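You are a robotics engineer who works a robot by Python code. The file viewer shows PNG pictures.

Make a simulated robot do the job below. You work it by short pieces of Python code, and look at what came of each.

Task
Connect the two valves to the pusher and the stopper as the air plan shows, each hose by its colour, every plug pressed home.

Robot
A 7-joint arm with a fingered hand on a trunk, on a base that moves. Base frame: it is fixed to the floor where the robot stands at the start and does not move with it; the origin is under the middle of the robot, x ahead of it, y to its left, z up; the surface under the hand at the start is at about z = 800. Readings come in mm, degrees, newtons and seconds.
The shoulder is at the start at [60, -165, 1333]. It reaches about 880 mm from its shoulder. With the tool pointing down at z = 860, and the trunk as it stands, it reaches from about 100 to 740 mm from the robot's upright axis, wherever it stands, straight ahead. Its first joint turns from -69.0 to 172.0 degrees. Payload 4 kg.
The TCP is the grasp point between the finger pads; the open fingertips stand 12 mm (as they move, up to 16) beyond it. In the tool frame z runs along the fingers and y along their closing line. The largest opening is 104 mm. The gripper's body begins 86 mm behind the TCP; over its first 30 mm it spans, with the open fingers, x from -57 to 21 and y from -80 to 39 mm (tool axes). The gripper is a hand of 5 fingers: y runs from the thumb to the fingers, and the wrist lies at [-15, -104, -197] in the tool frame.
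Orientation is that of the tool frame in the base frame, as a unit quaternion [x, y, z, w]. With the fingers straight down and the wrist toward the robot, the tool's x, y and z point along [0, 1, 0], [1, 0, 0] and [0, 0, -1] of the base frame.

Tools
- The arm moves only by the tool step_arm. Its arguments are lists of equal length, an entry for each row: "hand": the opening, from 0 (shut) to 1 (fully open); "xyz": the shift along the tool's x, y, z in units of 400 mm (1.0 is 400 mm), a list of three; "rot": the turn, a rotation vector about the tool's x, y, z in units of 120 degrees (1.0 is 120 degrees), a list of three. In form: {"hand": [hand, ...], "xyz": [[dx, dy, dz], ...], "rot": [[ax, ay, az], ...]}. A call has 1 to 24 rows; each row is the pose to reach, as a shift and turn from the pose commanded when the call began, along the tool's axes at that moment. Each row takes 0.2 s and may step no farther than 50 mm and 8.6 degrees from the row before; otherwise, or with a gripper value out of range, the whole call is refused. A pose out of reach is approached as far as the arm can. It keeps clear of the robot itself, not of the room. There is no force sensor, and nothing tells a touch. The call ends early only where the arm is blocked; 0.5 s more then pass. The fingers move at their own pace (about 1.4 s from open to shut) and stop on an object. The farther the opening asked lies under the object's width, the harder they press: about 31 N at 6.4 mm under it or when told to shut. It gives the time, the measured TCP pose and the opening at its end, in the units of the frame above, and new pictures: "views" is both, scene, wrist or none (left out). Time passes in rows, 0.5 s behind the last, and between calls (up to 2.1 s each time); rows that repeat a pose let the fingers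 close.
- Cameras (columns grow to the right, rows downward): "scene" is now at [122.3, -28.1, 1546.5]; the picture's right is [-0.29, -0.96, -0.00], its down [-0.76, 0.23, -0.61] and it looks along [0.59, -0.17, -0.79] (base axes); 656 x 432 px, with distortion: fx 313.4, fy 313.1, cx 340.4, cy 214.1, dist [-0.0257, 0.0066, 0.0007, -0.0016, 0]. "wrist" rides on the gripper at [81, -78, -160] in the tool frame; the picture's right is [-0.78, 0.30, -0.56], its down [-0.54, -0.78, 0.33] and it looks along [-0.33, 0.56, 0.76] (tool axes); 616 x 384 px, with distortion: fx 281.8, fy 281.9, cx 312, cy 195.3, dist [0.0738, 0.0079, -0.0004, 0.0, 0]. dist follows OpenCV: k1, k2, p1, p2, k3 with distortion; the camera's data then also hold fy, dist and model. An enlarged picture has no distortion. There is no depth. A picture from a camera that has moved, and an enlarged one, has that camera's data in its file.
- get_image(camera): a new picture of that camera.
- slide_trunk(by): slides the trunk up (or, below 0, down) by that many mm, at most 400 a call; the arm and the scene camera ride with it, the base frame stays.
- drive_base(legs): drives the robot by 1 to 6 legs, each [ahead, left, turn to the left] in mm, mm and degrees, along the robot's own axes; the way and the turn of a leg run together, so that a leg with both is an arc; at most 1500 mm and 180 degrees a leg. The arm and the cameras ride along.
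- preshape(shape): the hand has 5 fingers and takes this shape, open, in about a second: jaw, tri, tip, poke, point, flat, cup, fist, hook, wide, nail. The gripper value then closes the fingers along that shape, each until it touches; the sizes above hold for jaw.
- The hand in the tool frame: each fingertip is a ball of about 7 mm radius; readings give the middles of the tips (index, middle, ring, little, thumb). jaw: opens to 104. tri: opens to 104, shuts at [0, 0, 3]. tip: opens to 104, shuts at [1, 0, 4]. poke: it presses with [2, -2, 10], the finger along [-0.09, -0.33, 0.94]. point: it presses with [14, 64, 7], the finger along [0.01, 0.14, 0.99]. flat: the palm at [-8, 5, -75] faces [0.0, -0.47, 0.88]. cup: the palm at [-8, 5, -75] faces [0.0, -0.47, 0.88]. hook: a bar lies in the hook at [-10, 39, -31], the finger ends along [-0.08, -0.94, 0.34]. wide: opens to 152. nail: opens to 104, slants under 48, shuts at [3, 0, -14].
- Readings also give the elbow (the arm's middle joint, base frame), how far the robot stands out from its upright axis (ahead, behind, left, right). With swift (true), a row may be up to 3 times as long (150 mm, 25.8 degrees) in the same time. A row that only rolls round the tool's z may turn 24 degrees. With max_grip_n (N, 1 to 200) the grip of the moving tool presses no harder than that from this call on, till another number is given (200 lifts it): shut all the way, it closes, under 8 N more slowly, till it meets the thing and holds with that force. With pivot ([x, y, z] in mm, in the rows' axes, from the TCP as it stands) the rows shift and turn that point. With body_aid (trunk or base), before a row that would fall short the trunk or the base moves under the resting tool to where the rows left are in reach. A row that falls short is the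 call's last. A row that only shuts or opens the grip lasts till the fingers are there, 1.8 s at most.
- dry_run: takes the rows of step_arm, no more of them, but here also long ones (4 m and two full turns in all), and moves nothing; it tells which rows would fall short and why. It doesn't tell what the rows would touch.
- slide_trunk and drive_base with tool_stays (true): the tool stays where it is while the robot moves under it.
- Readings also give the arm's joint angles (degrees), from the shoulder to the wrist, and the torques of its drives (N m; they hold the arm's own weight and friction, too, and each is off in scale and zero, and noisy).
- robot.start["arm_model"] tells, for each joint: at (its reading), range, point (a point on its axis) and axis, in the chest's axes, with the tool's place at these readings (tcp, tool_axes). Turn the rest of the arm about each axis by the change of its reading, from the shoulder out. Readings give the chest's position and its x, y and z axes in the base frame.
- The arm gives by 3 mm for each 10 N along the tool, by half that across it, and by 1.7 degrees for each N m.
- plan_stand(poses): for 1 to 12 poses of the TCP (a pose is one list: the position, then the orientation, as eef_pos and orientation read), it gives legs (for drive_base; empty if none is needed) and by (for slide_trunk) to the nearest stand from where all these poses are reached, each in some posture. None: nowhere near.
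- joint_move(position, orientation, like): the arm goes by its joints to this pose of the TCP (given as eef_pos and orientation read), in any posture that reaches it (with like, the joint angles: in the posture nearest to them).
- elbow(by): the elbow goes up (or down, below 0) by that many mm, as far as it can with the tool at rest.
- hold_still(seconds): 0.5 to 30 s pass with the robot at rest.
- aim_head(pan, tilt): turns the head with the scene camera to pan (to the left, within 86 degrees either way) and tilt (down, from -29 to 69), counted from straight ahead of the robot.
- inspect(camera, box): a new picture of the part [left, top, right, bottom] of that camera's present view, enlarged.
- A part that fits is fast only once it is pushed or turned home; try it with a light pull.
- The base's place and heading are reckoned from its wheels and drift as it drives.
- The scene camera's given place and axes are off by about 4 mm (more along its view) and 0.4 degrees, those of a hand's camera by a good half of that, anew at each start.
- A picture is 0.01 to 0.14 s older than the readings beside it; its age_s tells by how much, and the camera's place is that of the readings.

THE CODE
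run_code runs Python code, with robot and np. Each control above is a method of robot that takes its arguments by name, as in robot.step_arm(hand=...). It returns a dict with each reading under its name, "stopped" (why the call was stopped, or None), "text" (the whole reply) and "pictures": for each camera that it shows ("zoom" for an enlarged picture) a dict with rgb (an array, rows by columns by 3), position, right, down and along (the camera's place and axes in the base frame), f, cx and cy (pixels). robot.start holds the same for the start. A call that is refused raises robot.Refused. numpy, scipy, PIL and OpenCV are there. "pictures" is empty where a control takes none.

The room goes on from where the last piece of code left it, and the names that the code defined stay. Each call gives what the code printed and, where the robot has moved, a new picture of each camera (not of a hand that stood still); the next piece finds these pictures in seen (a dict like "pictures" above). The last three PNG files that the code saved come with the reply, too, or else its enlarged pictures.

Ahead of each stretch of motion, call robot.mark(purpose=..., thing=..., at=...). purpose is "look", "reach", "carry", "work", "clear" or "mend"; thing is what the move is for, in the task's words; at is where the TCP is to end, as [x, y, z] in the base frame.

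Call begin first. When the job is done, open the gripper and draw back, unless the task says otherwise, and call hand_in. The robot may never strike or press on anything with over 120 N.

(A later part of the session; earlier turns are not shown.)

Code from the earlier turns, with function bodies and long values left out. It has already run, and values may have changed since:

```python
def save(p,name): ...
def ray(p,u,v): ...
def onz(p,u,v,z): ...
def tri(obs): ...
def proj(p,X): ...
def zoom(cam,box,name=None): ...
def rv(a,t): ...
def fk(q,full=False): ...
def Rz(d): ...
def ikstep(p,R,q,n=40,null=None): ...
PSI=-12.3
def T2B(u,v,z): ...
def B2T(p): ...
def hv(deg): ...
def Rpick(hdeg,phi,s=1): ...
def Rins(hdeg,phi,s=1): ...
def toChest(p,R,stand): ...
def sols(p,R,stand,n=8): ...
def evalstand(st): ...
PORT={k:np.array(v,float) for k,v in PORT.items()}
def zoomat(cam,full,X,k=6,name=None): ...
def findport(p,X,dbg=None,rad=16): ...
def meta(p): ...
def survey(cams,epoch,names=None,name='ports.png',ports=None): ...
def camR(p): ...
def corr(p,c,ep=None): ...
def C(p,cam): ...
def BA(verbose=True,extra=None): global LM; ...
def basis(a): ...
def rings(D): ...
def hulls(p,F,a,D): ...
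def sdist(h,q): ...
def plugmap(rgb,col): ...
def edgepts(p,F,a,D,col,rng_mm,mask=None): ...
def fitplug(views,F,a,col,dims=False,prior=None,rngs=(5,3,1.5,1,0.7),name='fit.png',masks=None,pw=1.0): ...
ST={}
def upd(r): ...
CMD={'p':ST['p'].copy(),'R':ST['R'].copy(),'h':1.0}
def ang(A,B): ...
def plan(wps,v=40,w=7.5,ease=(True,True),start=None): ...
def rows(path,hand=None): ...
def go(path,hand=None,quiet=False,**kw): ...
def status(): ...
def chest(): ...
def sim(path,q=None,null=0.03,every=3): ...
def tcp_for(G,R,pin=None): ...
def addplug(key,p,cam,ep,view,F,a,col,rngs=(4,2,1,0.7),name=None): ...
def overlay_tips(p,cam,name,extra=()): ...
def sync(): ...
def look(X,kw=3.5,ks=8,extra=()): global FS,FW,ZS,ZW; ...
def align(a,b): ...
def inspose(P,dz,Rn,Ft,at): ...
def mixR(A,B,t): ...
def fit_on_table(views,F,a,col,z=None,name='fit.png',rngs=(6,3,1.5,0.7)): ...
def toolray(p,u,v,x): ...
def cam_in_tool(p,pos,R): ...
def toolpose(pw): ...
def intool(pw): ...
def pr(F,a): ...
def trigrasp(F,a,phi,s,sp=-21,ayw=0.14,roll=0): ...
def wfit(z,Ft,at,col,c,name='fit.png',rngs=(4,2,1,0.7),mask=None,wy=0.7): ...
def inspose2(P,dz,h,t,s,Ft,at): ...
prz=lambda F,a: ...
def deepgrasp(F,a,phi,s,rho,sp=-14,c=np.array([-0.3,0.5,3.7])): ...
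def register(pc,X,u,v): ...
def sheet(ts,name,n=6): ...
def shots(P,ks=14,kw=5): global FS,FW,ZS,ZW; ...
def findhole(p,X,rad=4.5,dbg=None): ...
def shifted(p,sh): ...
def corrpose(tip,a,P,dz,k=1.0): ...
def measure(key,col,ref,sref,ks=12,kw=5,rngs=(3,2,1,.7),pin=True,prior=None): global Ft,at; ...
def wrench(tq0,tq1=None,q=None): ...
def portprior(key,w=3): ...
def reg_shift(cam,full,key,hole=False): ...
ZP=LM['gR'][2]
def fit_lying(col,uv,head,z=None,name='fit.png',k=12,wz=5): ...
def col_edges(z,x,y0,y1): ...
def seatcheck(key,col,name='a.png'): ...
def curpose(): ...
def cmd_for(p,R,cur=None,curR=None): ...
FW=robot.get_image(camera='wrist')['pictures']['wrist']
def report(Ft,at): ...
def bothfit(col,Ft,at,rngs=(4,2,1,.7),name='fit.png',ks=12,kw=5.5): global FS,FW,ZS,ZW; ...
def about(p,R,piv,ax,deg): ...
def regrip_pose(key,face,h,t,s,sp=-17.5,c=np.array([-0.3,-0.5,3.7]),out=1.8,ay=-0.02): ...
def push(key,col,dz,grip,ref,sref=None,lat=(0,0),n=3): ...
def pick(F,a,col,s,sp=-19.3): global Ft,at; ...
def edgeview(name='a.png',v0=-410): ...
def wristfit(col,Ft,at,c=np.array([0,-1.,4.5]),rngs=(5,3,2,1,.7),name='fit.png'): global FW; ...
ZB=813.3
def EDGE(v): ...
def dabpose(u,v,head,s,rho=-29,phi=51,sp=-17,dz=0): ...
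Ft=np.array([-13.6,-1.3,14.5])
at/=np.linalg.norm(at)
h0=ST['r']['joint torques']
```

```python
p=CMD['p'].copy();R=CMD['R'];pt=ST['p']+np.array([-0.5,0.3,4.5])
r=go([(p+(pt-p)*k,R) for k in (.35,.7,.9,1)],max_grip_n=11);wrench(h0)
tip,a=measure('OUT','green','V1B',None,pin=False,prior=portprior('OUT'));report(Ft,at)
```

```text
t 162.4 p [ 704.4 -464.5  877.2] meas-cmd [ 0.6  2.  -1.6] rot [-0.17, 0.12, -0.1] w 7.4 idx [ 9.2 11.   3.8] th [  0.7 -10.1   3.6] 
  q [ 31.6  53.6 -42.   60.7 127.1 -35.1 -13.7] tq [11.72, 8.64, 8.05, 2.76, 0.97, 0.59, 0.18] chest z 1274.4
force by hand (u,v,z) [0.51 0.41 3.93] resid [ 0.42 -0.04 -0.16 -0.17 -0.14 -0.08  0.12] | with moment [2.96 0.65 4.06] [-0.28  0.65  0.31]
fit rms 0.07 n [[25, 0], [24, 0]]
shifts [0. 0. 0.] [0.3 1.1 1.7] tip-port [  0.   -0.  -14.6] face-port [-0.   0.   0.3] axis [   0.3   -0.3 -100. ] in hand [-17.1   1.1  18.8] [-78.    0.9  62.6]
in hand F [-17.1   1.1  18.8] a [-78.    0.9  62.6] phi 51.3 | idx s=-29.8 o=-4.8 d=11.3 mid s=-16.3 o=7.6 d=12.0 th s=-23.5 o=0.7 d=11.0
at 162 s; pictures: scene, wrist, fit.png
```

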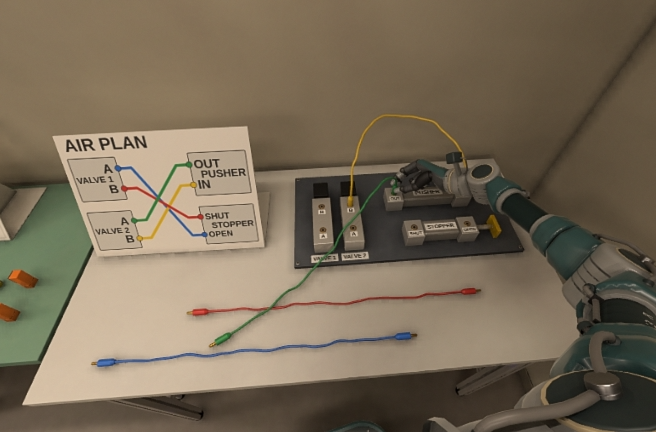

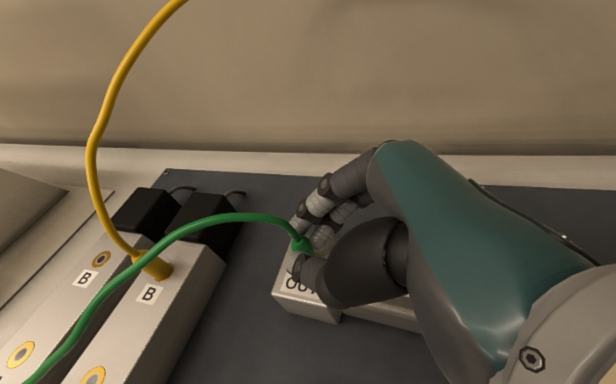

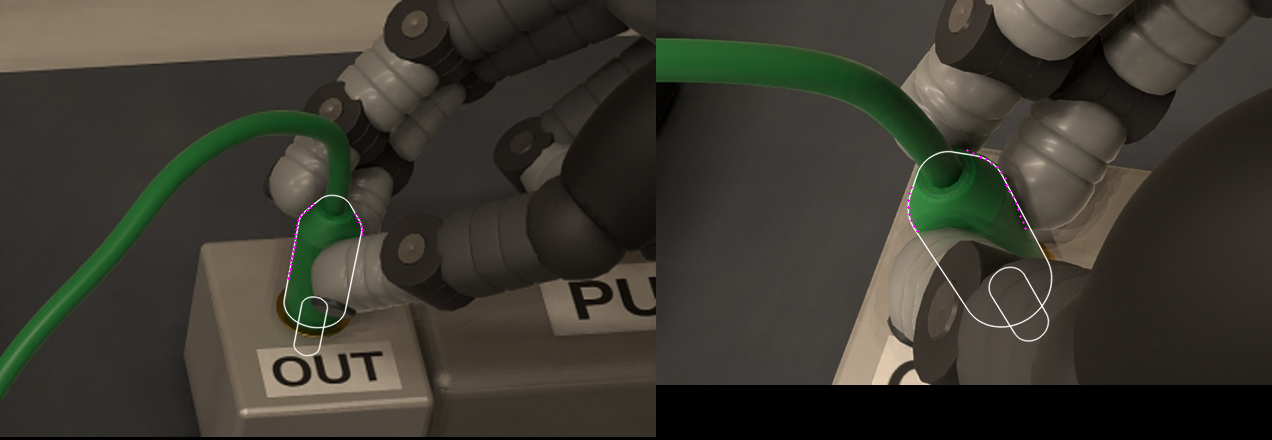

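```python
Fg,ag=fit_lying('green',(220,341),115,name='a.png')
Fbl,abl=fit_lying('blue',(104,362),90,name=None)
Frl,arl=fit_lying('red',(198,312),90,name=None)
Fbr,abr=fit_lying('blue',(404,335),-90,name='b.png')
F,a=fit_lying('red',(470,291),-90)
pg,Rg,Ft0,at0=trigrasp(F,a,81,-1,sp=-19.3,ayw=0)
print(B2T(pg),ang(Rg,CMD['R']))
```

```text
fit rms 0.10 n [[76, 57]]
green F [443.  129.9 806.4] heading 118.2 az -0.03
fit rms 0.08 n [[78, 46]]
blue F [418.4 361.6 806.7] heading 90.6 az -0.01
fit rms 0.13 n [[72, 47]]
red F [512.  190.7 806.4] heading 89.6 az -0.03
fit rms 0.04 n [[70, 50]]
blue F [ 426.8 -278.8  806.8] heading -89.1 az -0.00
fit rms 0.08 n [[70, 46]]
red F [ 515.  -450.   806.7] heading -89.4 az -0.01
[ 515.  -434.6  811. ] 59.91694121563888
at 162 s; pictures: a.png, b.png, fit.png
```

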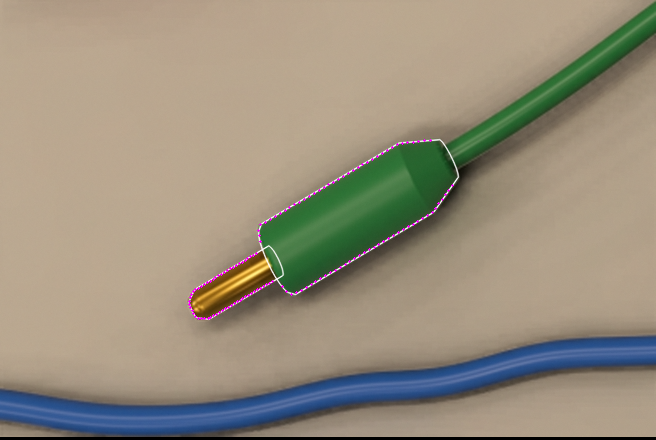

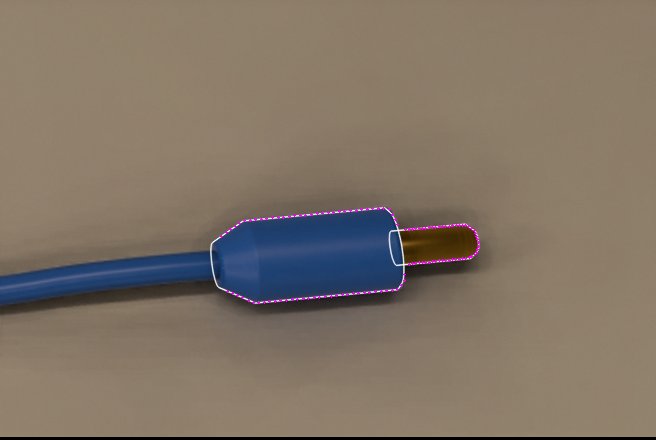

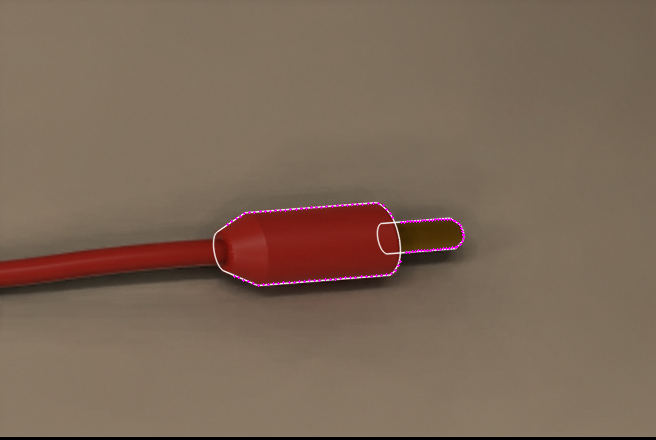

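```python
R=CMD['R'];p=CMD['p'].copy()
robot.mark(purpose='clear',thing='green plug in pusher OUT',at=(p+T2B(0,-30,25)).tolist())
p1=ST['p']+[0,0,-1.0]
r=go([(p1,R),(p1,R)],[0.0,0.25],quiet=True);sync();p=CMD['p'].copy()
robot.mark(purpose='reach',thing='red hose, right plug',at=pg.tolist())
wps=[(p+T2B(0,-32,22),R),(T2B(700,-375,935),mixR(R,Rg,.3)),(T2B(560,-428,890),mixR(R,Rg,.85)),(pg+T2B(3,0,35),Rg),(pg+[0,0,10],Rg)]
path=plan(wps,v=42);print(len(path))
d=robot.dry_run(**rows(path,0.24));print(d['text'][:300])
r=go(path,0.24)
look(pg,4,10)
im=seatcheck('OUT','green',name='a.png')
```

```text
12
every row is in reach
fingertips at the last pose, as now bent (base frame): [[433.0, -531.0, 819.0], [429.0, -548.0, 822.0], [396.0, -548.0, 882.0], [393.0, -558.0, 889.0], [391.0, -531.0, 819.0]]
t 167.3 p [ 410.9 -533.9  823.4] meas-cmd [0.3 0.4 2.4] rot [-0.06, 0.06, 0.15] w 23.8 idx [ 8.1 19.7  4.7] th [ -0.1 -20.3   2.9] 
  q [ 21.5  90.4 -80.7 121.5 -12.9 -46.6 105.2] tq [2.78, 9.11, 4.37, 1.66, -0.36, -0.29, -0.03] chest z 1272.6
fit rms 0.09 n [[58, 2]]
OUT face-port [ 0.1  0.2 -0.7] [ -3.7  -2.7 -99.9]
at 167 s; pictures: scene, wrist, w.png, s.png, a.png
```

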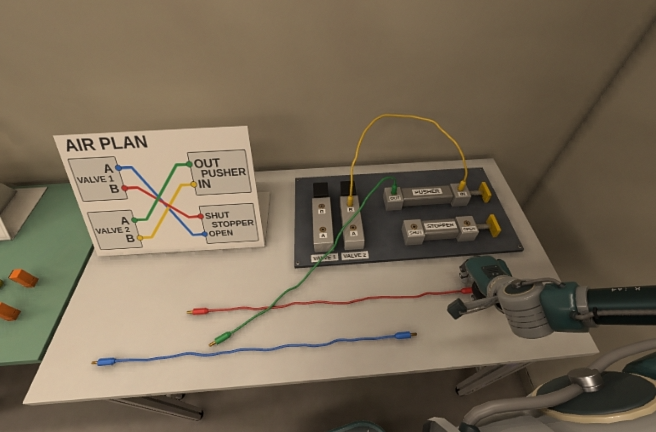

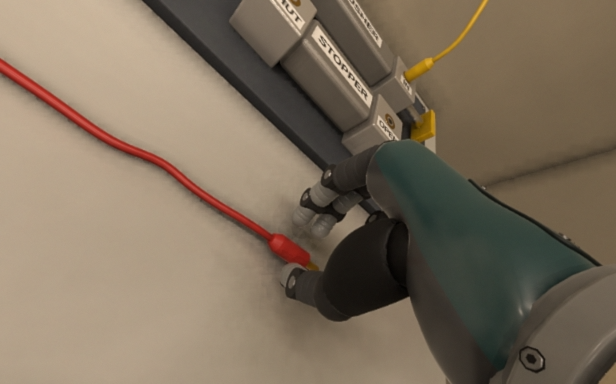

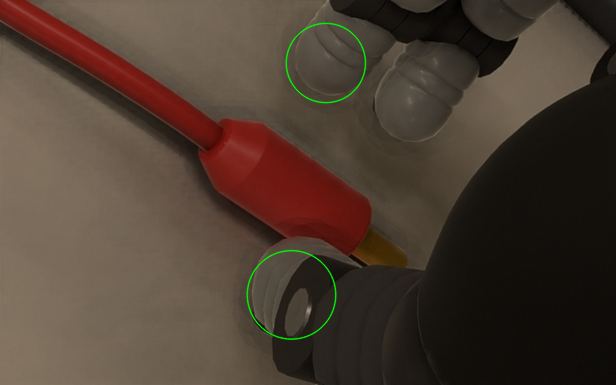

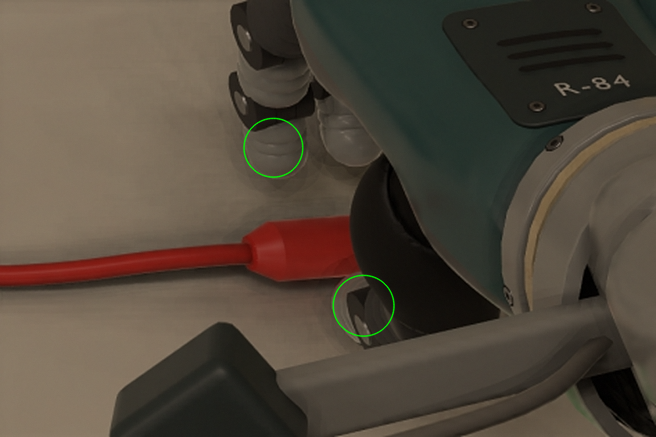

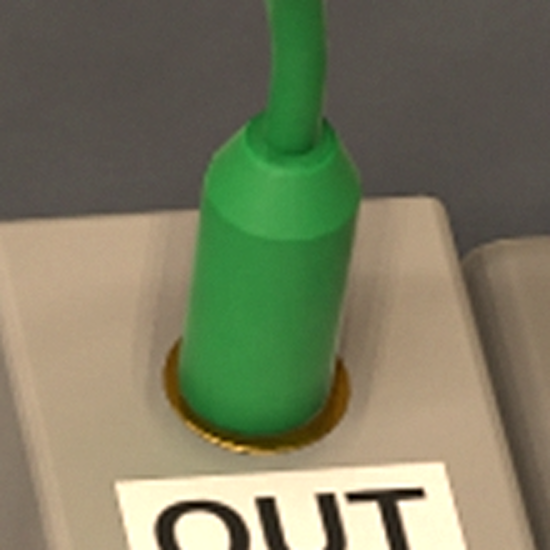

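```python
tp,tR=toolpose(FW);print('pose from wrist',B2T(tp),'cmd',B2T(CMD['p']),'cur',B2T(curpose()))
Fw,aw=fitplug([C(ZW,'wrist')],F,a,'red',prior=lambda F,a:[((F-13*a)[2]-ZP-1.2)*3,a[2]*30],name='fit.png')
print(B2T(Fw),B2T(aw)*100,B2T(F))
F2,a2=fitplug([C(ZW,'wrist'),C(ZS,'scene')],F,a,'red',prior=lambda F,a:[a[2]*30],name='b.png')
print(B2T(F2),B2T(a2)*100)
```

```text
pose from wrist [ 516.3 -435.7  824.3] cmd [ 515.  -434.6  821. ] cur [ 515.8 -434.9  823.9]
fit rms 0.06 n [[57, 24]]
[ 516.5 -449.7  808. ] [   0.1 -100.    -0.2] [ 515.  -450.   806.7]
fit rms 0.08 n [[34, 18], [49, 0]]
[ 511.9 -444.7  815.4] [  8.3 -98.9 -12.5]
at 167 s; pictures: fit.png, b.png
```

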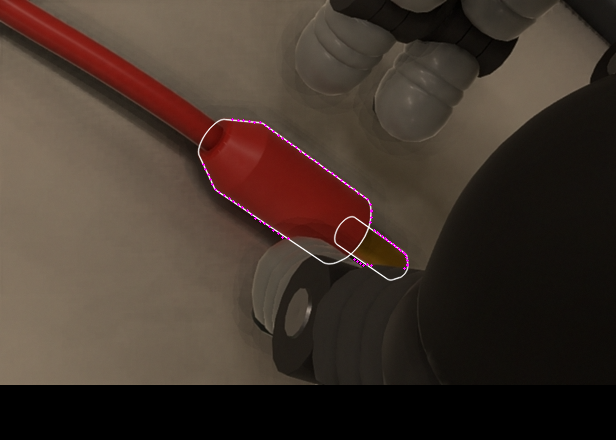

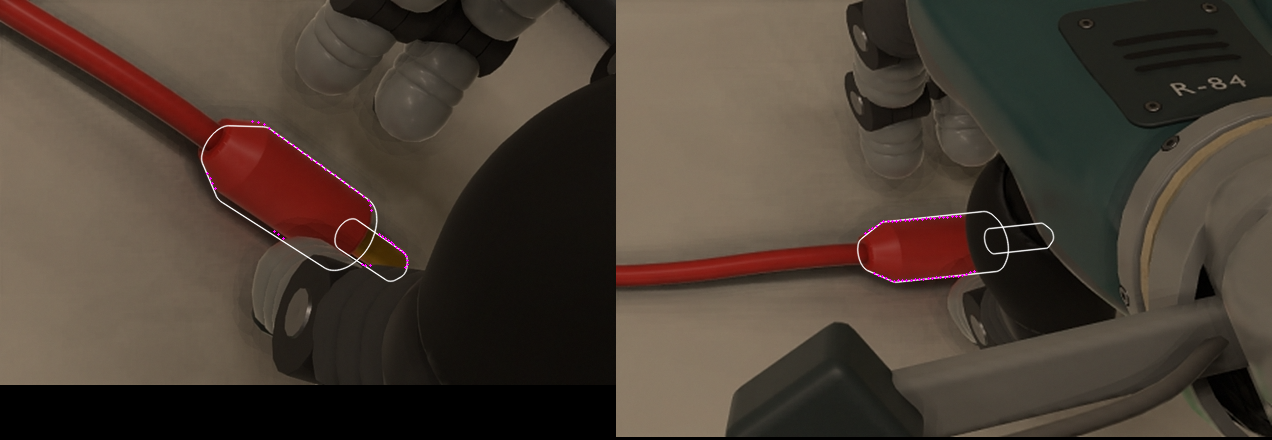

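```python
Fp=Fw.copy();Fp[2]=807.6;ap=aw.copy();ap[2]=0
Rg=pick(Fp,ap,'red',-1)
Ft,at=wristfit('red',Ft,at)
```

```text
to go [  0.9   0.7 -12.1]
t 169.8 p [ 411.6 -532.3  813.3] meas-cmd [-0.1  1.5  3.9] rot [0.11, 0.03, 0.14] w 4.0 idx [10.2  7.5  4.9] th [ -0.9 -15.4   3.5] 
  q [ 21.2  88.5 -80.7 120.1 -12.7 -47.7 104.9] tq [1.49, 8.27, 2.74, 0.99, -0.19, -0.3, -0.05] chest z 1273.7
[[10.2, 7.5, 4.9], [-7.8, 8.9, 2.9], [-0.9, -15.4, 3.5]]
fit rms 0.06 n [[47, 3]]
F [-15.2  -1.5   9.7] a [-98.8   8.   13.4] phi 82.3 | idx s=-25.1 o=1.4 d=11.1 mid s=-7.4 o=5.8 d=12.4 th s=-16.1 o=4.2 d=13.3
fit rms 0.05 n [[47, 3]]
F [-15.4  -1.4  10. ] a [-98.8   7.8  13.1] phi 82.4 | idx s=-25.3 o=1.6 d=11.0 mid s=-7.6 o=6.0 d=12.5 th s=-16.3 o=4.5 d=13.5
centre [ 514.4 -435.2  806.2] axis [  8.  -99.6   2.7] tips [array([ 524.3, -424. ,  808.4]), array([ 525.4, -441.5,  813.2]), array([ 501.3, -434.9,  809.6])]
at 170 s; pictures: scene, wrist, a.png, fit.png
```

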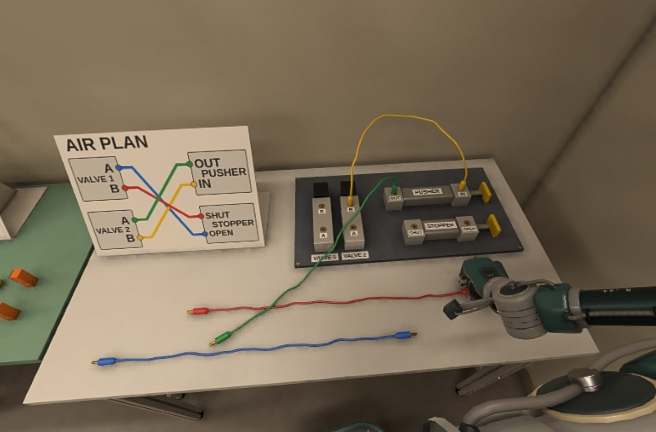

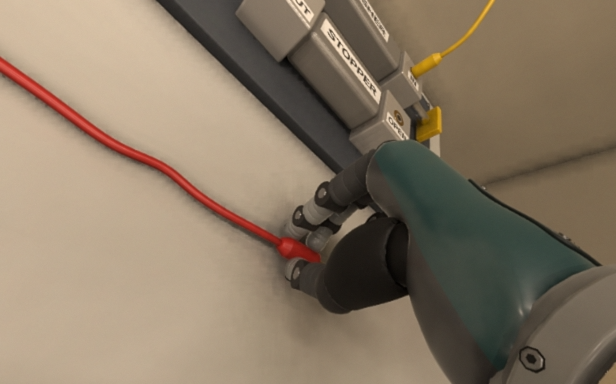

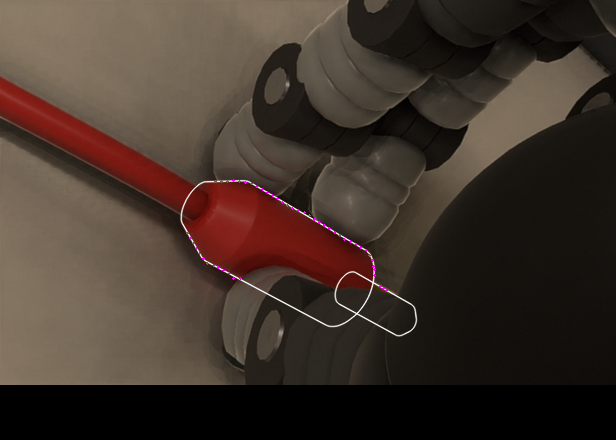

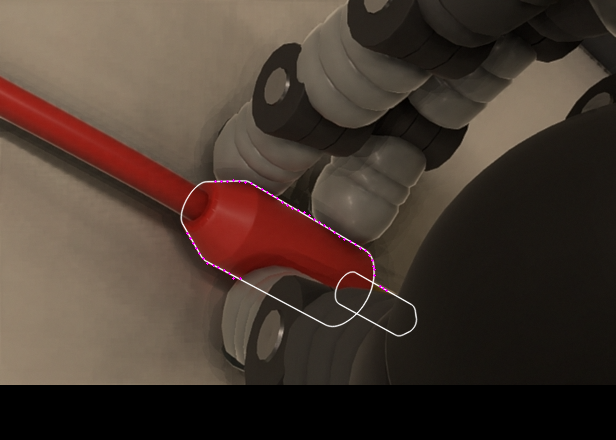

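```python
def hoverpose(u,v,head,s,Ft,at,dz,up=4,rho=-27):
    """shallow-held plug level (pin 'up' degrees high), centre over (u,v) on the board, thumb side rolled low"""
    phi=np.degrees(np.arctan2(abs(at[0]),at[2]))
    ad=hv(head+PSI);_,R,_,_=deepgrasp(np.zeros(3),ad,phi-up,s,rho)
    R=R@align(at,np.array([at[0],0,at[2]]))
    return T2B(u,v,ZB+7+dz)-R@(Ft-15*at),R
print(EDGE(-410))
Fs,as_=Ft.copy()+[0,-0.8,-1.3],at.copy()
VD=-405;HD=-80
ph,Rh=hoverpose(EDGE(VD)+3,VD,HD,-1,Fs,as_,6)
print(B2T(ph),ang(Rh,CMD['R']),B2T(Rh@at)*100)
robot.mark(purpose='carry',thing='red hose, right plug (to the board edge for a firm grip)',at=ph.tolist())
p=CMD['p'].copy();R=CMD['R']
wps=[(p+[0,0,16],R),((p+ph)/2+[0,0,24],mixR(R,Rh,.55)),(ph+[0,0,9],Rh),(ph,Rh)]
path=plan(wps,v=26,w=6);print(len(path))
d=robot.dry_run(**rows(path,0.0));print(d['text'][:200])
r=go(path,0.0,max_grip_n=5)
Ft,at=wristfit('red',Ft,at);edgeview('a.png',VD)
```

```text
607.0949999999999
[ 610.  -403.4  833.6] 23.05453660104751 [ 14.2 -98.8   6.2]
7
every row is in reach
fingertips at the last pose, as now bent (base frame): [[521.0, -516.0, 833.0], [519.0, -534.0, 838.0], [475.0, -535.0, 887.0], [469.0, -544.0, 894.0], [498.0, -524.0, 826.0]]
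t 171.6 p [ 510.1 -523.6  836.6] meas-cmd [0.1 0.5 3. ] rot [-0.05, 0.22, -0.09] w 2.1 idx [10.2  7.5  4.9] th [ -0.4 -15.1   4.4] 
  q [ 20.9  79.7 -77.9 112.  -38.6 -54.3 118.5] tq [3.91, 8.93, 4.61, 1.98, -0.65, -0.84, 0.07] chest z 1272.6
fit rms 0.03 n [[41, 0]]
F [-14.7  -0.3  12.5] a [-96.8  14.7  20.3] phi 78.2 | idx s=-24.5 o=2.3 d=11.8 mid s=-6.7 o=7.7 d=12.1 th s=-17.7 o=5.0 d=13.3
centre [ 612.5 -403.9  826.9] axis [ 23.7 -97.1   2.6] tips [array([ 619.1, -392.2,  834. ]), array([ 619. , -410.5,  838.3]), array([ 599. , -404.4,  825.7])]
at 172 s; pictures: scene, wrist, fit.png, a.png
```

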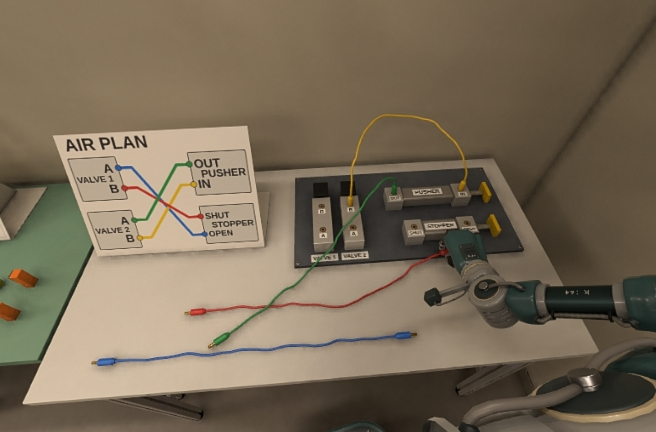

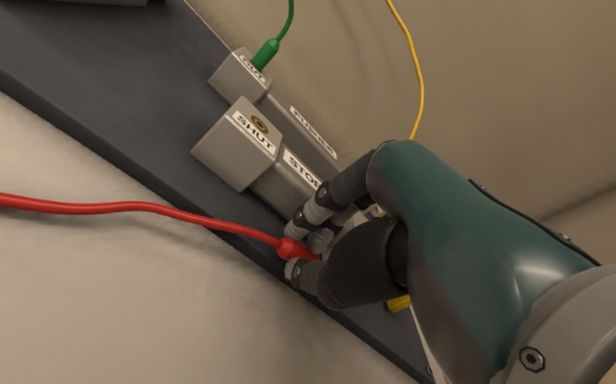

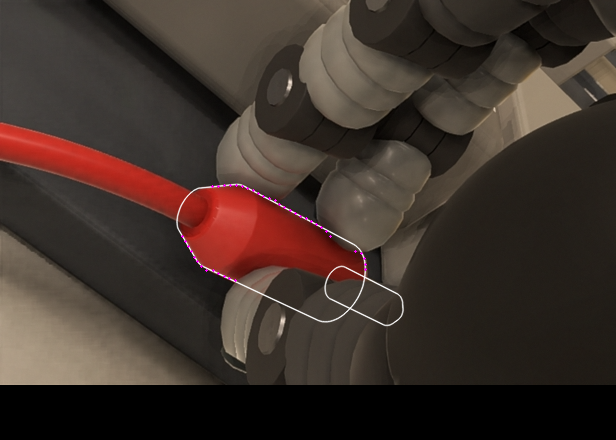

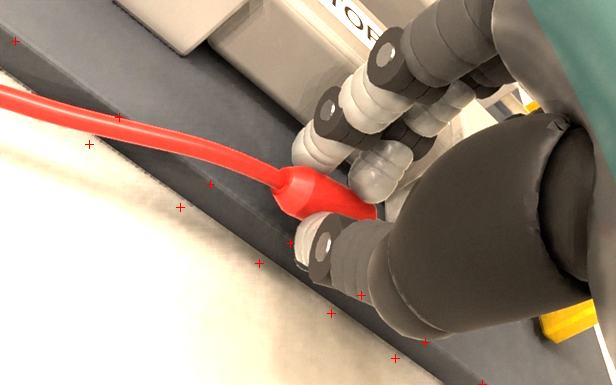

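```python
p=CMD['p'].copy();R=CMD['R'];off=curpose()-CMD['p'];print('off',B2T(off))
p1=p+T2B(-1.3,0,-4.5);p2=p+T2B(-1.6,0,-6.8)
r=go([(p1,R),(p2,R),(p2,R)],[0,0,0.175],quiet=True,max_grip_n=5)
pd,Rd,Ft,at=dabpose(EDGE(VD)+2.7,VD+1,-77,-1,dz=0.8)
path=plan([(pd-off,Rd)],v=20,w=8.0,ease=(False,True));print(len(path),ang(R,Rd),B2T(pd-off-p2))
r=go(path,0.175)
Ft,at=wristfit('red',Ft,at,c=np.array([0,0.5,3.7]));edgeview('a.png',VD)
```

```text
off [0.2 0.8 2.9]
5 26.9375748580204 [-1.5  2.7 -6.5]
t 175.1 p [ 507.6 -521.2  822.2] meas-cmd [ 0.  -0.4  1.9] rot [-0.16, -0.02, 0.26] w 19.1 idx [ 8.7 16.   4.1] th [ -0.1 -17.9   2. ] 
  q [ 22.7  66.3 -82.7 107.9 -39.7 -80.6  93.7] tq [4.54, 7.55, 4.25, 2.15, -0.75, -0.73, 0.11] chest z 1272.9
fit rms 0.07 n [[52, 0]]
F [-10.8   6.   16.4] a [-70.1  25.1  66.8] phi 46.4 | idx s=-19.4 o=-4.5 d=16.0 mid s=-8.0 o=6.7 d=14.0 th s=-23.1 o=3.1 d=18.9
centre [ 612.4 -403.4  820.9] axis [ 47.3 -87.9   5.5] tips [array([ 624. , -392. ,  824.2]), array([ 622. , -405.4,  833.1]), array([ 593.1, -405. ,  814.1])]
at 175 s; pictures: scene, wrist, fit.png, a.png
```

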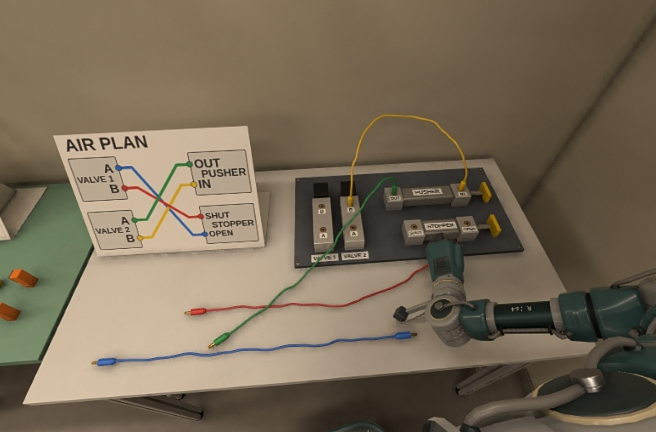

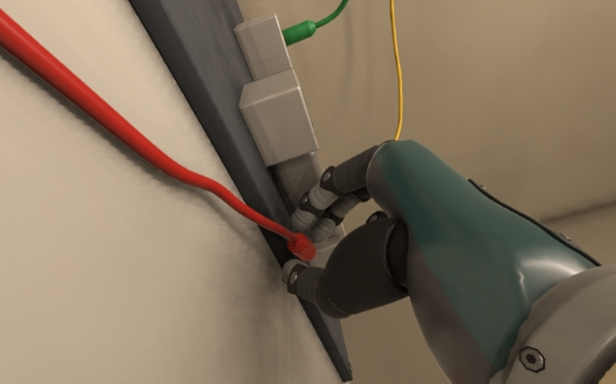

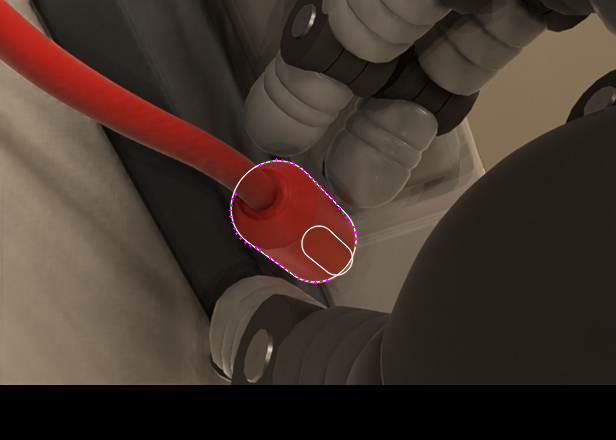

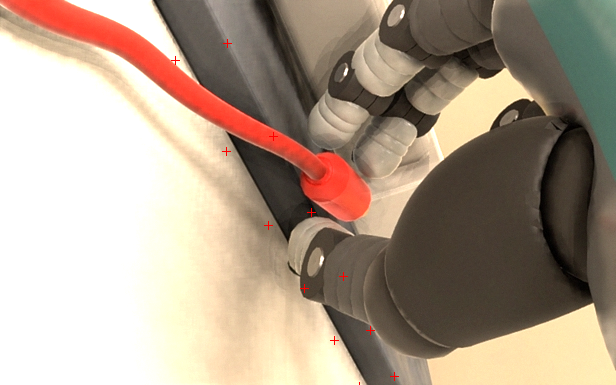

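```python
p=CMD['p'].copy();R=CMD['R']
robot.mark(purpose='reach',thing='red hose, right plug (cradle grip)',at=p.tolist())
r=go([(p+T2B(0.6,0,0),R)],[0.0],max_grip_n=6);print(ST['tips'][[0,1,4]].tolist())
Ft,at=wristfit('red',np.array([-13.2,1,14.5]),np.array([-.77,.05,.63]),c=np.array([0,0.,3.7]))
```

```text
t 176.0 p [ 507.9 -521.1  822.3] meas-cmd [-0.3 -0.2  2. ] rot [-0.03, 0.04, 0.19] w 10.9 idx [ 8.8 10.8  4.1] th [  0.2 -12.1   3. ] 
  q [ 22.7  66.4 -82.7 108.  -39.6 -80.5  93.7] tq [4.35, 7.7, 4.42, 2.04, -0.74, -0.74, 0.1] chest z 1272.9
[[8.8, 10.8, 4.1], [-9.3, 12.0, 3.7], [0.2, -12.1, 3.0]]
fit rms 0.03 n [[38, 0]]
F [-9.5  2.4 14.7] a [-67.4  15.4  72.3] phi 43.0 | idx s=-18.7 o=-6.2 d=13.0 mid s=-6.6 o=7.3 d=13.0 th s=-17.2 o=0.8 d=12.0
centre [ 609.7 -401.6  821.2] axis [ 42.1 -90.6  -4.6] tips [array([ 619.9, -392.8,  821.7]), array([ 618.6, -407.3,  832.5]), array([ 598.9, -404. ,  816.1])]
at 176 s; pictures: scene, wrist, fit.png
```

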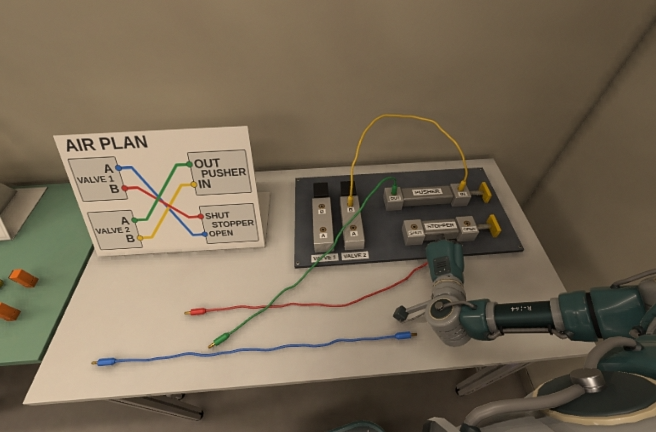

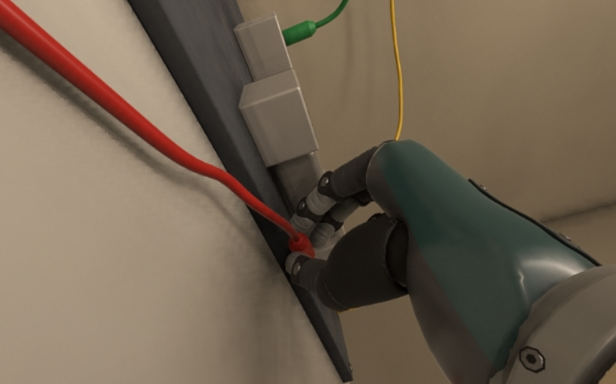

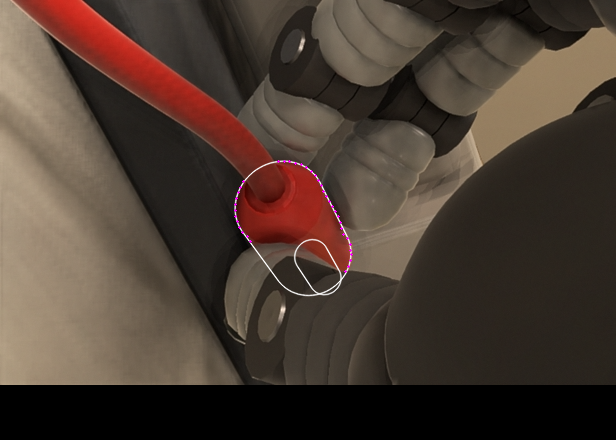

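```python
Ft=np.array([-10.8,1.5,15.3]);at=np.array([-.71,.08,.70]);at/=np.linalg.norm(at)
pi_,Ri=inspose2(PORT['SHUT'],10,85,46,-1,Ft,at)
p=CMD['p'].copy();R=CMD['R'];print(B2T(pi_),ang(R,Ri))
robot.mark(purpose='carry',thing='red plug to stopper SHUT',at=pi_.tolist())
wps=[(p+T2B(-2,0,22),R),(T2B(612,-385,885),mixR(R,Ri,.3)),(T2B(648,-352,918),mixR(R,Ri,.75)),(pi_+[0,0,10],Ri),(pi_,Ri)]
path=plan(wps,v=30,w=7.5);print(len(path))
d=robot.dry_run(**rows(path,0.0));print(d['text'][:400])
print(np.array([B2T(pp+RR@(Ft+15*at)) for pp,RR in path]))
```

```text
[ 672.7 -336.7  895.5] 87.97912225908296
15
every row is in reach
fingertips at the last pose, as now bent (base frame): [[601.0, -467.0, 900.0], [596.0, -479.0, 888.0], [564.0, -527.0, 920.0], [559.0, -538.0, 917.0], [575.0, -466.0, 896.0]]
[[ 619.3 -431.5  826.4]
 [ 619.  -429.3  841.3]
 [ 620.6 -423.9  848.8]
 [ 622.  -418.1  856.7]
 [ 623.2 -411.7  864.7]
 [ 628.  -403.6  868.4]
 [ 633.7 -394.7  871.4]
 [ 639.2 -385.7  874.7]
 [ 644.6 -376.1  878.5]
 [ 649.7 -366.5  882.8]
 [ 655.5 -357.   883.8]
 [ 662.2 -348.   878.9]
 [ 668.7 -339.   874.6]
 [ 672.8 -333.3  869. ]
 [ 673.  -333.1  862. ]]
at 176 s; pictures: scene, wrist
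```

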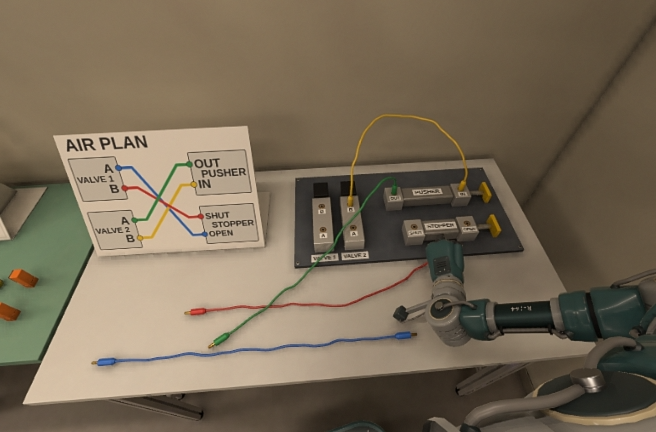

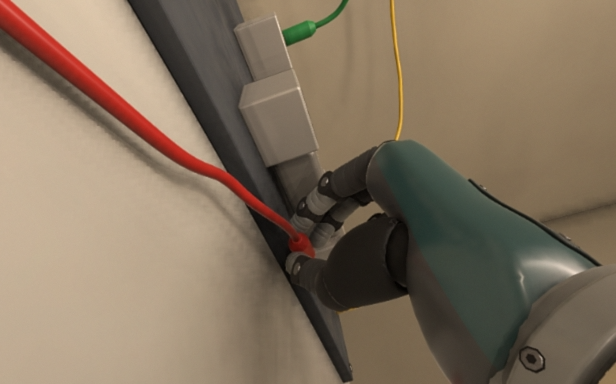

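```python
r=go(path,0.0,max_grip_n=7);print(ST['tips'][[0,1,4]].tolist())
tip,a=measure('SHUT','red','V2A','SHUT',rngs=(6,4,2,1,.7));report(Ft,at)
```

```text
t 181.7 p [ 584.7 -472.4  898.3] meas-cmd [-0.8 -0.1  2.8] rot [-0.02, -0.2, -0.08] w 9.6 idx [ 7.9 11.3  3.9] th [  0.2 -12.1   3. ] 
  q [ -7.4  63.5  -8.6  93.   97.9 -30.1  18.1] tq [5.59, 10.25, 6.88, 2.54, 0.19, 1.1, 0.01] chest z 1273.2
[[7.9, 11.3, 3.9], [-9.3, 10.9, 2.5], [0.2, -12.1, 3.0]]
fit rms 0.10 n [[37, 7], [29, 0]]
shifts [-0.2 -0.1 -0.1] [-0.2 -0.3 -0.4] tip-port [1.5 2.2 8.1] face-port [ 1.1  1.4 22.9] axis [  3.2   5.4 -99.8] in hand [-11.7   2.6  20.1] [-67.6  10.3  72.9]
in hand F [-11.7   2.6  20.1] a [-67.6  10.3  72.9] phi 42.8 | idx s=-24.2 o=-3.4 d=11.7 mid s=-13.7 o=10.2 d=14.1 th s=-22.1 o=2.9 d=12.8
at 182 s; pictures: scene, wrist, fit.png
```

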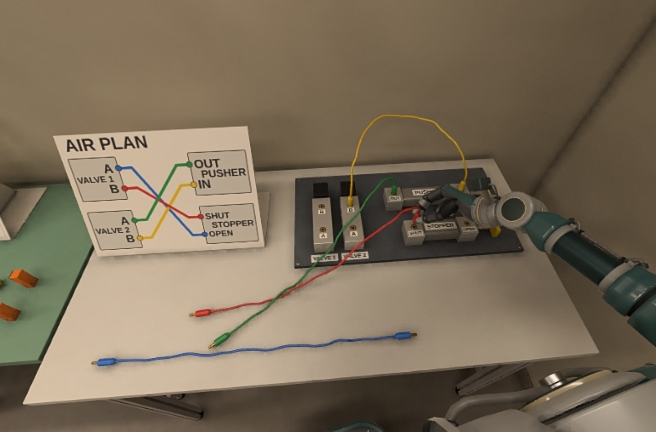

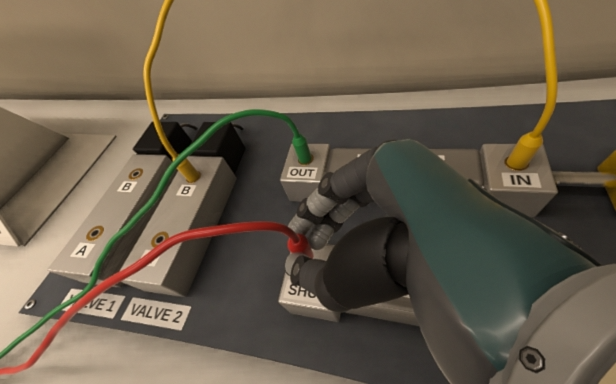

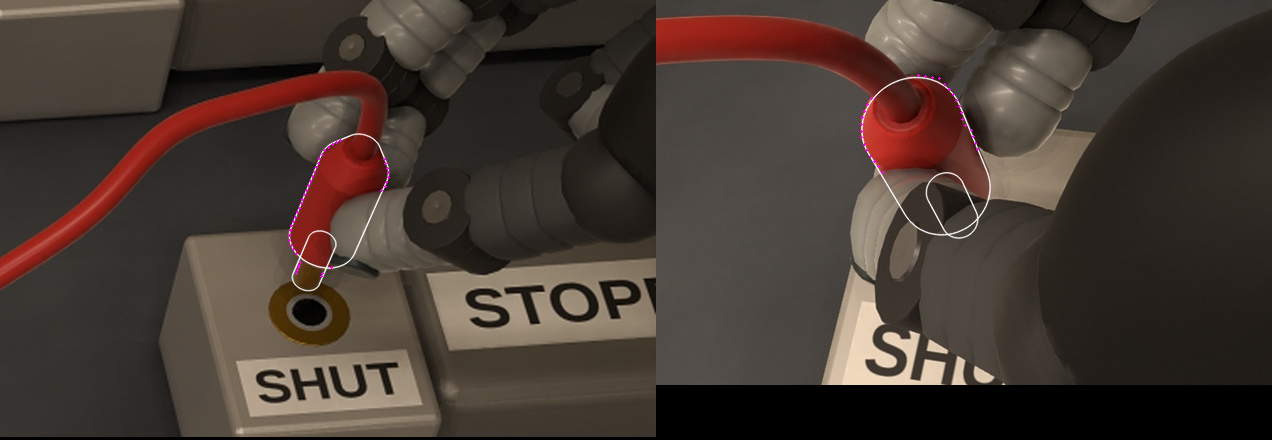

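```python
robot.mark(purpose='work',thing='red plug into stopper SHUT',at=(CMD['p']+[0,0,-23]).tolist())
pz,Rz_=corrpose(tip,a,PORT['SHUT'],1.5)
print(B2T(pz-CMD['p']),ang(Rz_,CMD['R']))
r=go([((CMD['p']*.3+pz*.7)+[0,0,1],mixR(CMD['R'],Rz_,.75)),(pz,Rz_)],max_grip_n=7)
tip,a=measure('SHUT','red','V2A','SHUT');report(Ft,at)
```

```text
[-0.4 -0.3 -6.3] 3.6066410919473264
t 182.8 p [ 584.  -472.1  890.4] meas-cmd [-1.1  0.4  1.2] rot [-0.17, 0.21, -0.09] w 8.7 idx [ 8.3 10.1  4.1] th [ -0.8 -11.6   3.4] 
  q [ -4.4  65.5 -12.7  93.5  91.8 -30.9  24.9] tq [5.42, 10.38, 7.36, 2.47, 0.27, 1.14, 0.04] chest z 1273.2
fit rms 0.08 n [[36, 0], [28, 0]]
shifts [ 0.2 -0.2  0.2] [0.5 0.2 0.4] tip-port [1.3 0.7 1.9] face-port [ 0.8  0.4 16.7] axis [  3.3   2.3 -99.9] in hand [-11.3   2.8  19.6] [-65.1  13.9  74.7]
in hand F [-11.3   2.8  19.6] a [-65.1  13.9  74.7] phi 41.1 | idx s=-23.3 o=-4.6 d=11.6 mid s=-13.1 o=8.4 d=13.3 th s=-21.0 o=2.7 d=11.9
at 183 s; pictures: scene, wrist, fit.png
```

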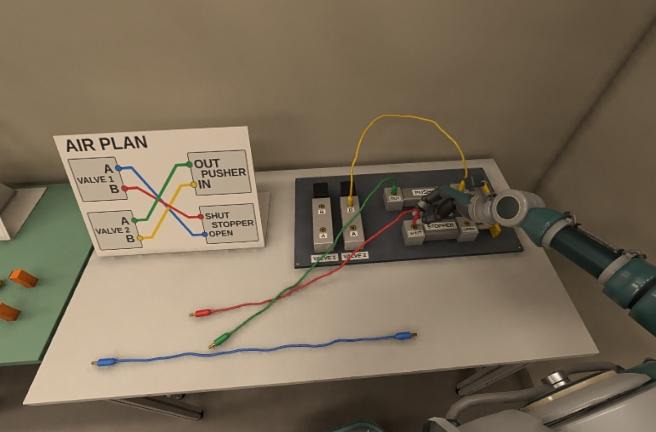

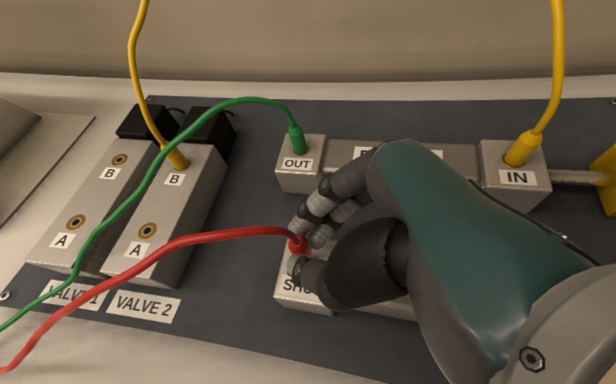

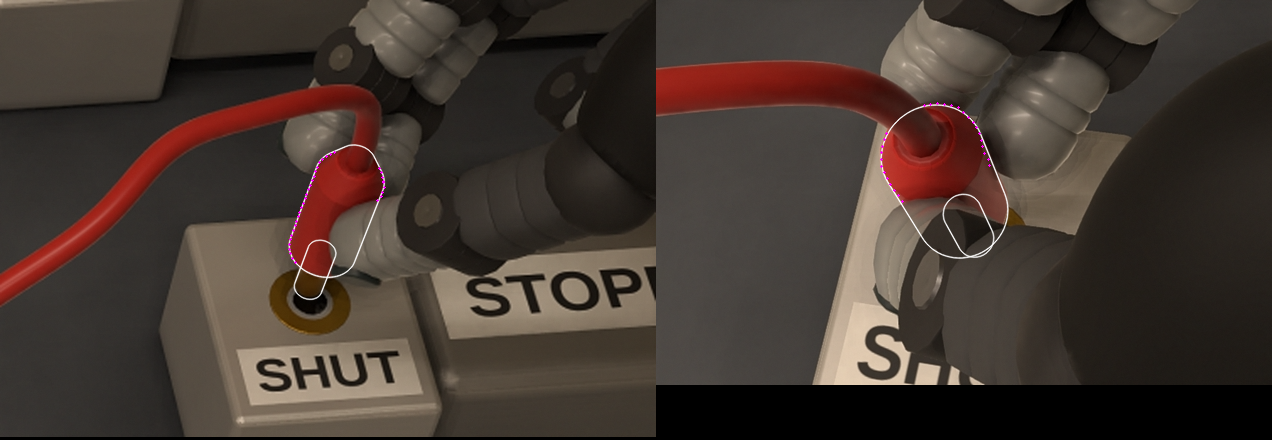

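```python
h0=ST['r']['joint torques']
p=CMD['p'].copy();R=CMD['R']
r=go([(p+T2B(-0.9,-0.6,-0.8),R),(p+T2B(-0.9,-0.6,-3),R),(p+T2B(-0.6,-0.4,-5.2),R)],max_grip_n=7);wrench(h0)
tip,a=measure('SHUT','red','V2A','SHUT',pin=False);report(Ft,at)
```

```text
t 183.7 p [ 583.3 -473.3  887.5] meas-cmd [-1.1 -0.5  3.5] rot [0.1, 0.21, 0.0] w 9.9 idx [ 8.9 11.5  4.4] th [ -1.4 -11.8   2.3] 
  q [ -4.5  64.9 -12.8  92.9  92.1 -30.8  23.9] tq [5.67, 9.83, 6.7, 1.9, 0.14, 0.91, -0.11] chest z 1273.2
force by hand (u,v,z) [ 0.79  0.4  -1.87] resid [ 0.75 -0.17 -0.09 -0.24  0.   -0.16 -0.12] | with moment [ 5.81  0.7  -3.47] [0.2  0.62 0.88]
reg failed attempt to get argmax of an empty sequence
fit rms 0.09 n [[33, 0], [25, 0]]
shifts [0. 0. 0.] [-0.1  0.3  0.3] tip-port [-0.3 -0.1 -3. ] face-port [-0.4 -0.4 11.9] axis [   1.     2.1 -100. ] in hand [-11.4   2.8  19.8] [-65.7  11.7  74.5]
in hand F [-11.4   2.8  19.8] a [-65.7  11.7  74.5] phi 41.4 | idx s=-23.8 o=-5.1 d=12.7 mid s=-13.5 o=8.5 d=13.1 th s=-21.3 o=4.0 d=12.8
at 184 s; pictures: scene, wrist, fit.png
```

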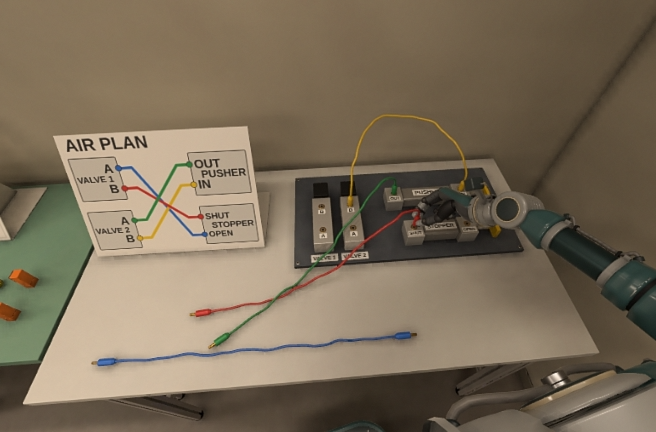

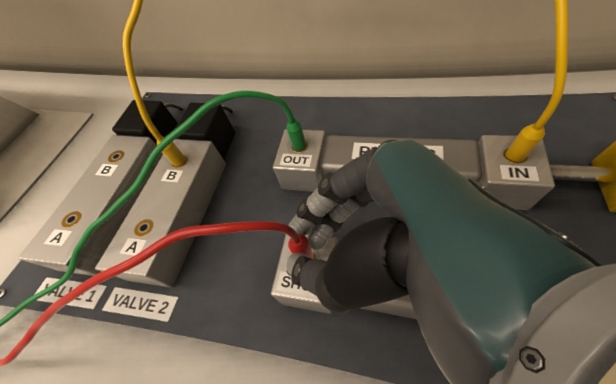

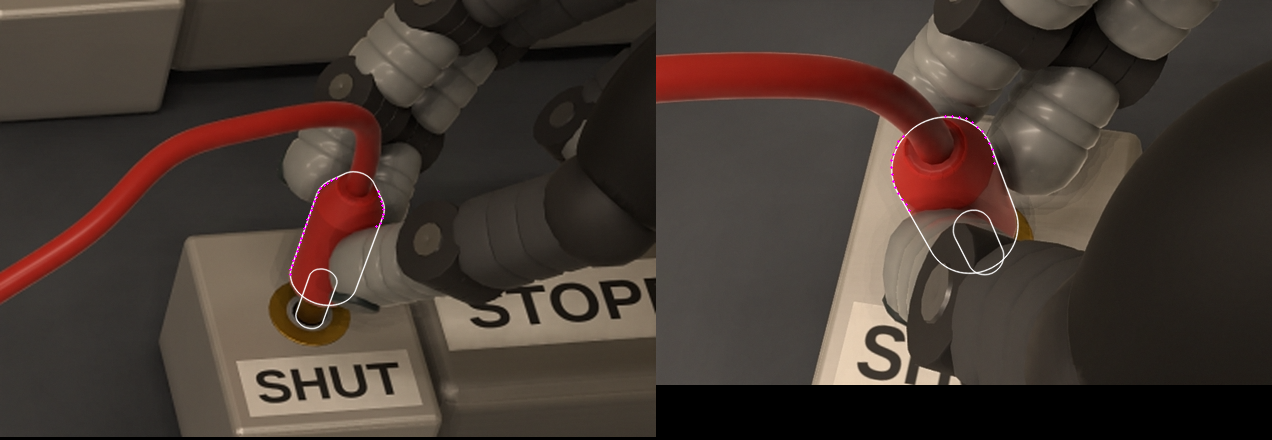

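```python
tip,a=push('SHUT','red',-5.5,9,'V2A',None,lat=(0.2,0.9))
```

```text
t 184.8 p [ 587.  -473.   883.1] meas-cmd [ 2.2 -1.1  4.6] rot [0.01, 0.21, -0.18] w 9.8 idx [ 9.1 10.5  4.2] th [  1.3 -12.5   3. ] 
  q [ -3.8  64.1 -13.1  92.1  92.1 -31.   23.1] tq [3.74, 9.01, 5.39, 1.41, -0.02, 0.51, -0.28] chest z 1273.3
force by hand (u,v,z) [ 0.22  0.82 -5.05] resid [ 0.42 -0.25  0.13 -0.26  0.07 -0.08 -0.19] | with moment [ 3.52 -0.14 -6.57] [0.56 0.22 0.94]
[[9.1, 10.5, 4.2], [-9.1, 9.9, 2.9], [1.3, -12.5, 3.0]]
fit rms 0.09 n [[34, 0], [28, 0]]
shifts [0. 0. 0.] [-0.8 -0.2 -0.5] tip-port [-0.  -0.  -4.7] face-port [ 0.3  0.1 10.2] axis [  -2.2   -0.7 -100. ] in hand [-10.5   1.7  17.9] [-68.3   8.5  72.6]
in hand F [-10.5   1.7  17.9] a [-68.3   8.5  72.6] phi 43.2 | idx s=-22.6 o=-4.9 d=11.8 mid s=-11.1 o=9.3 d=13.0 th s=-20.1 o=1.6 d=12.7
at 185 s; pictures: scene, wrist, fit.png
```

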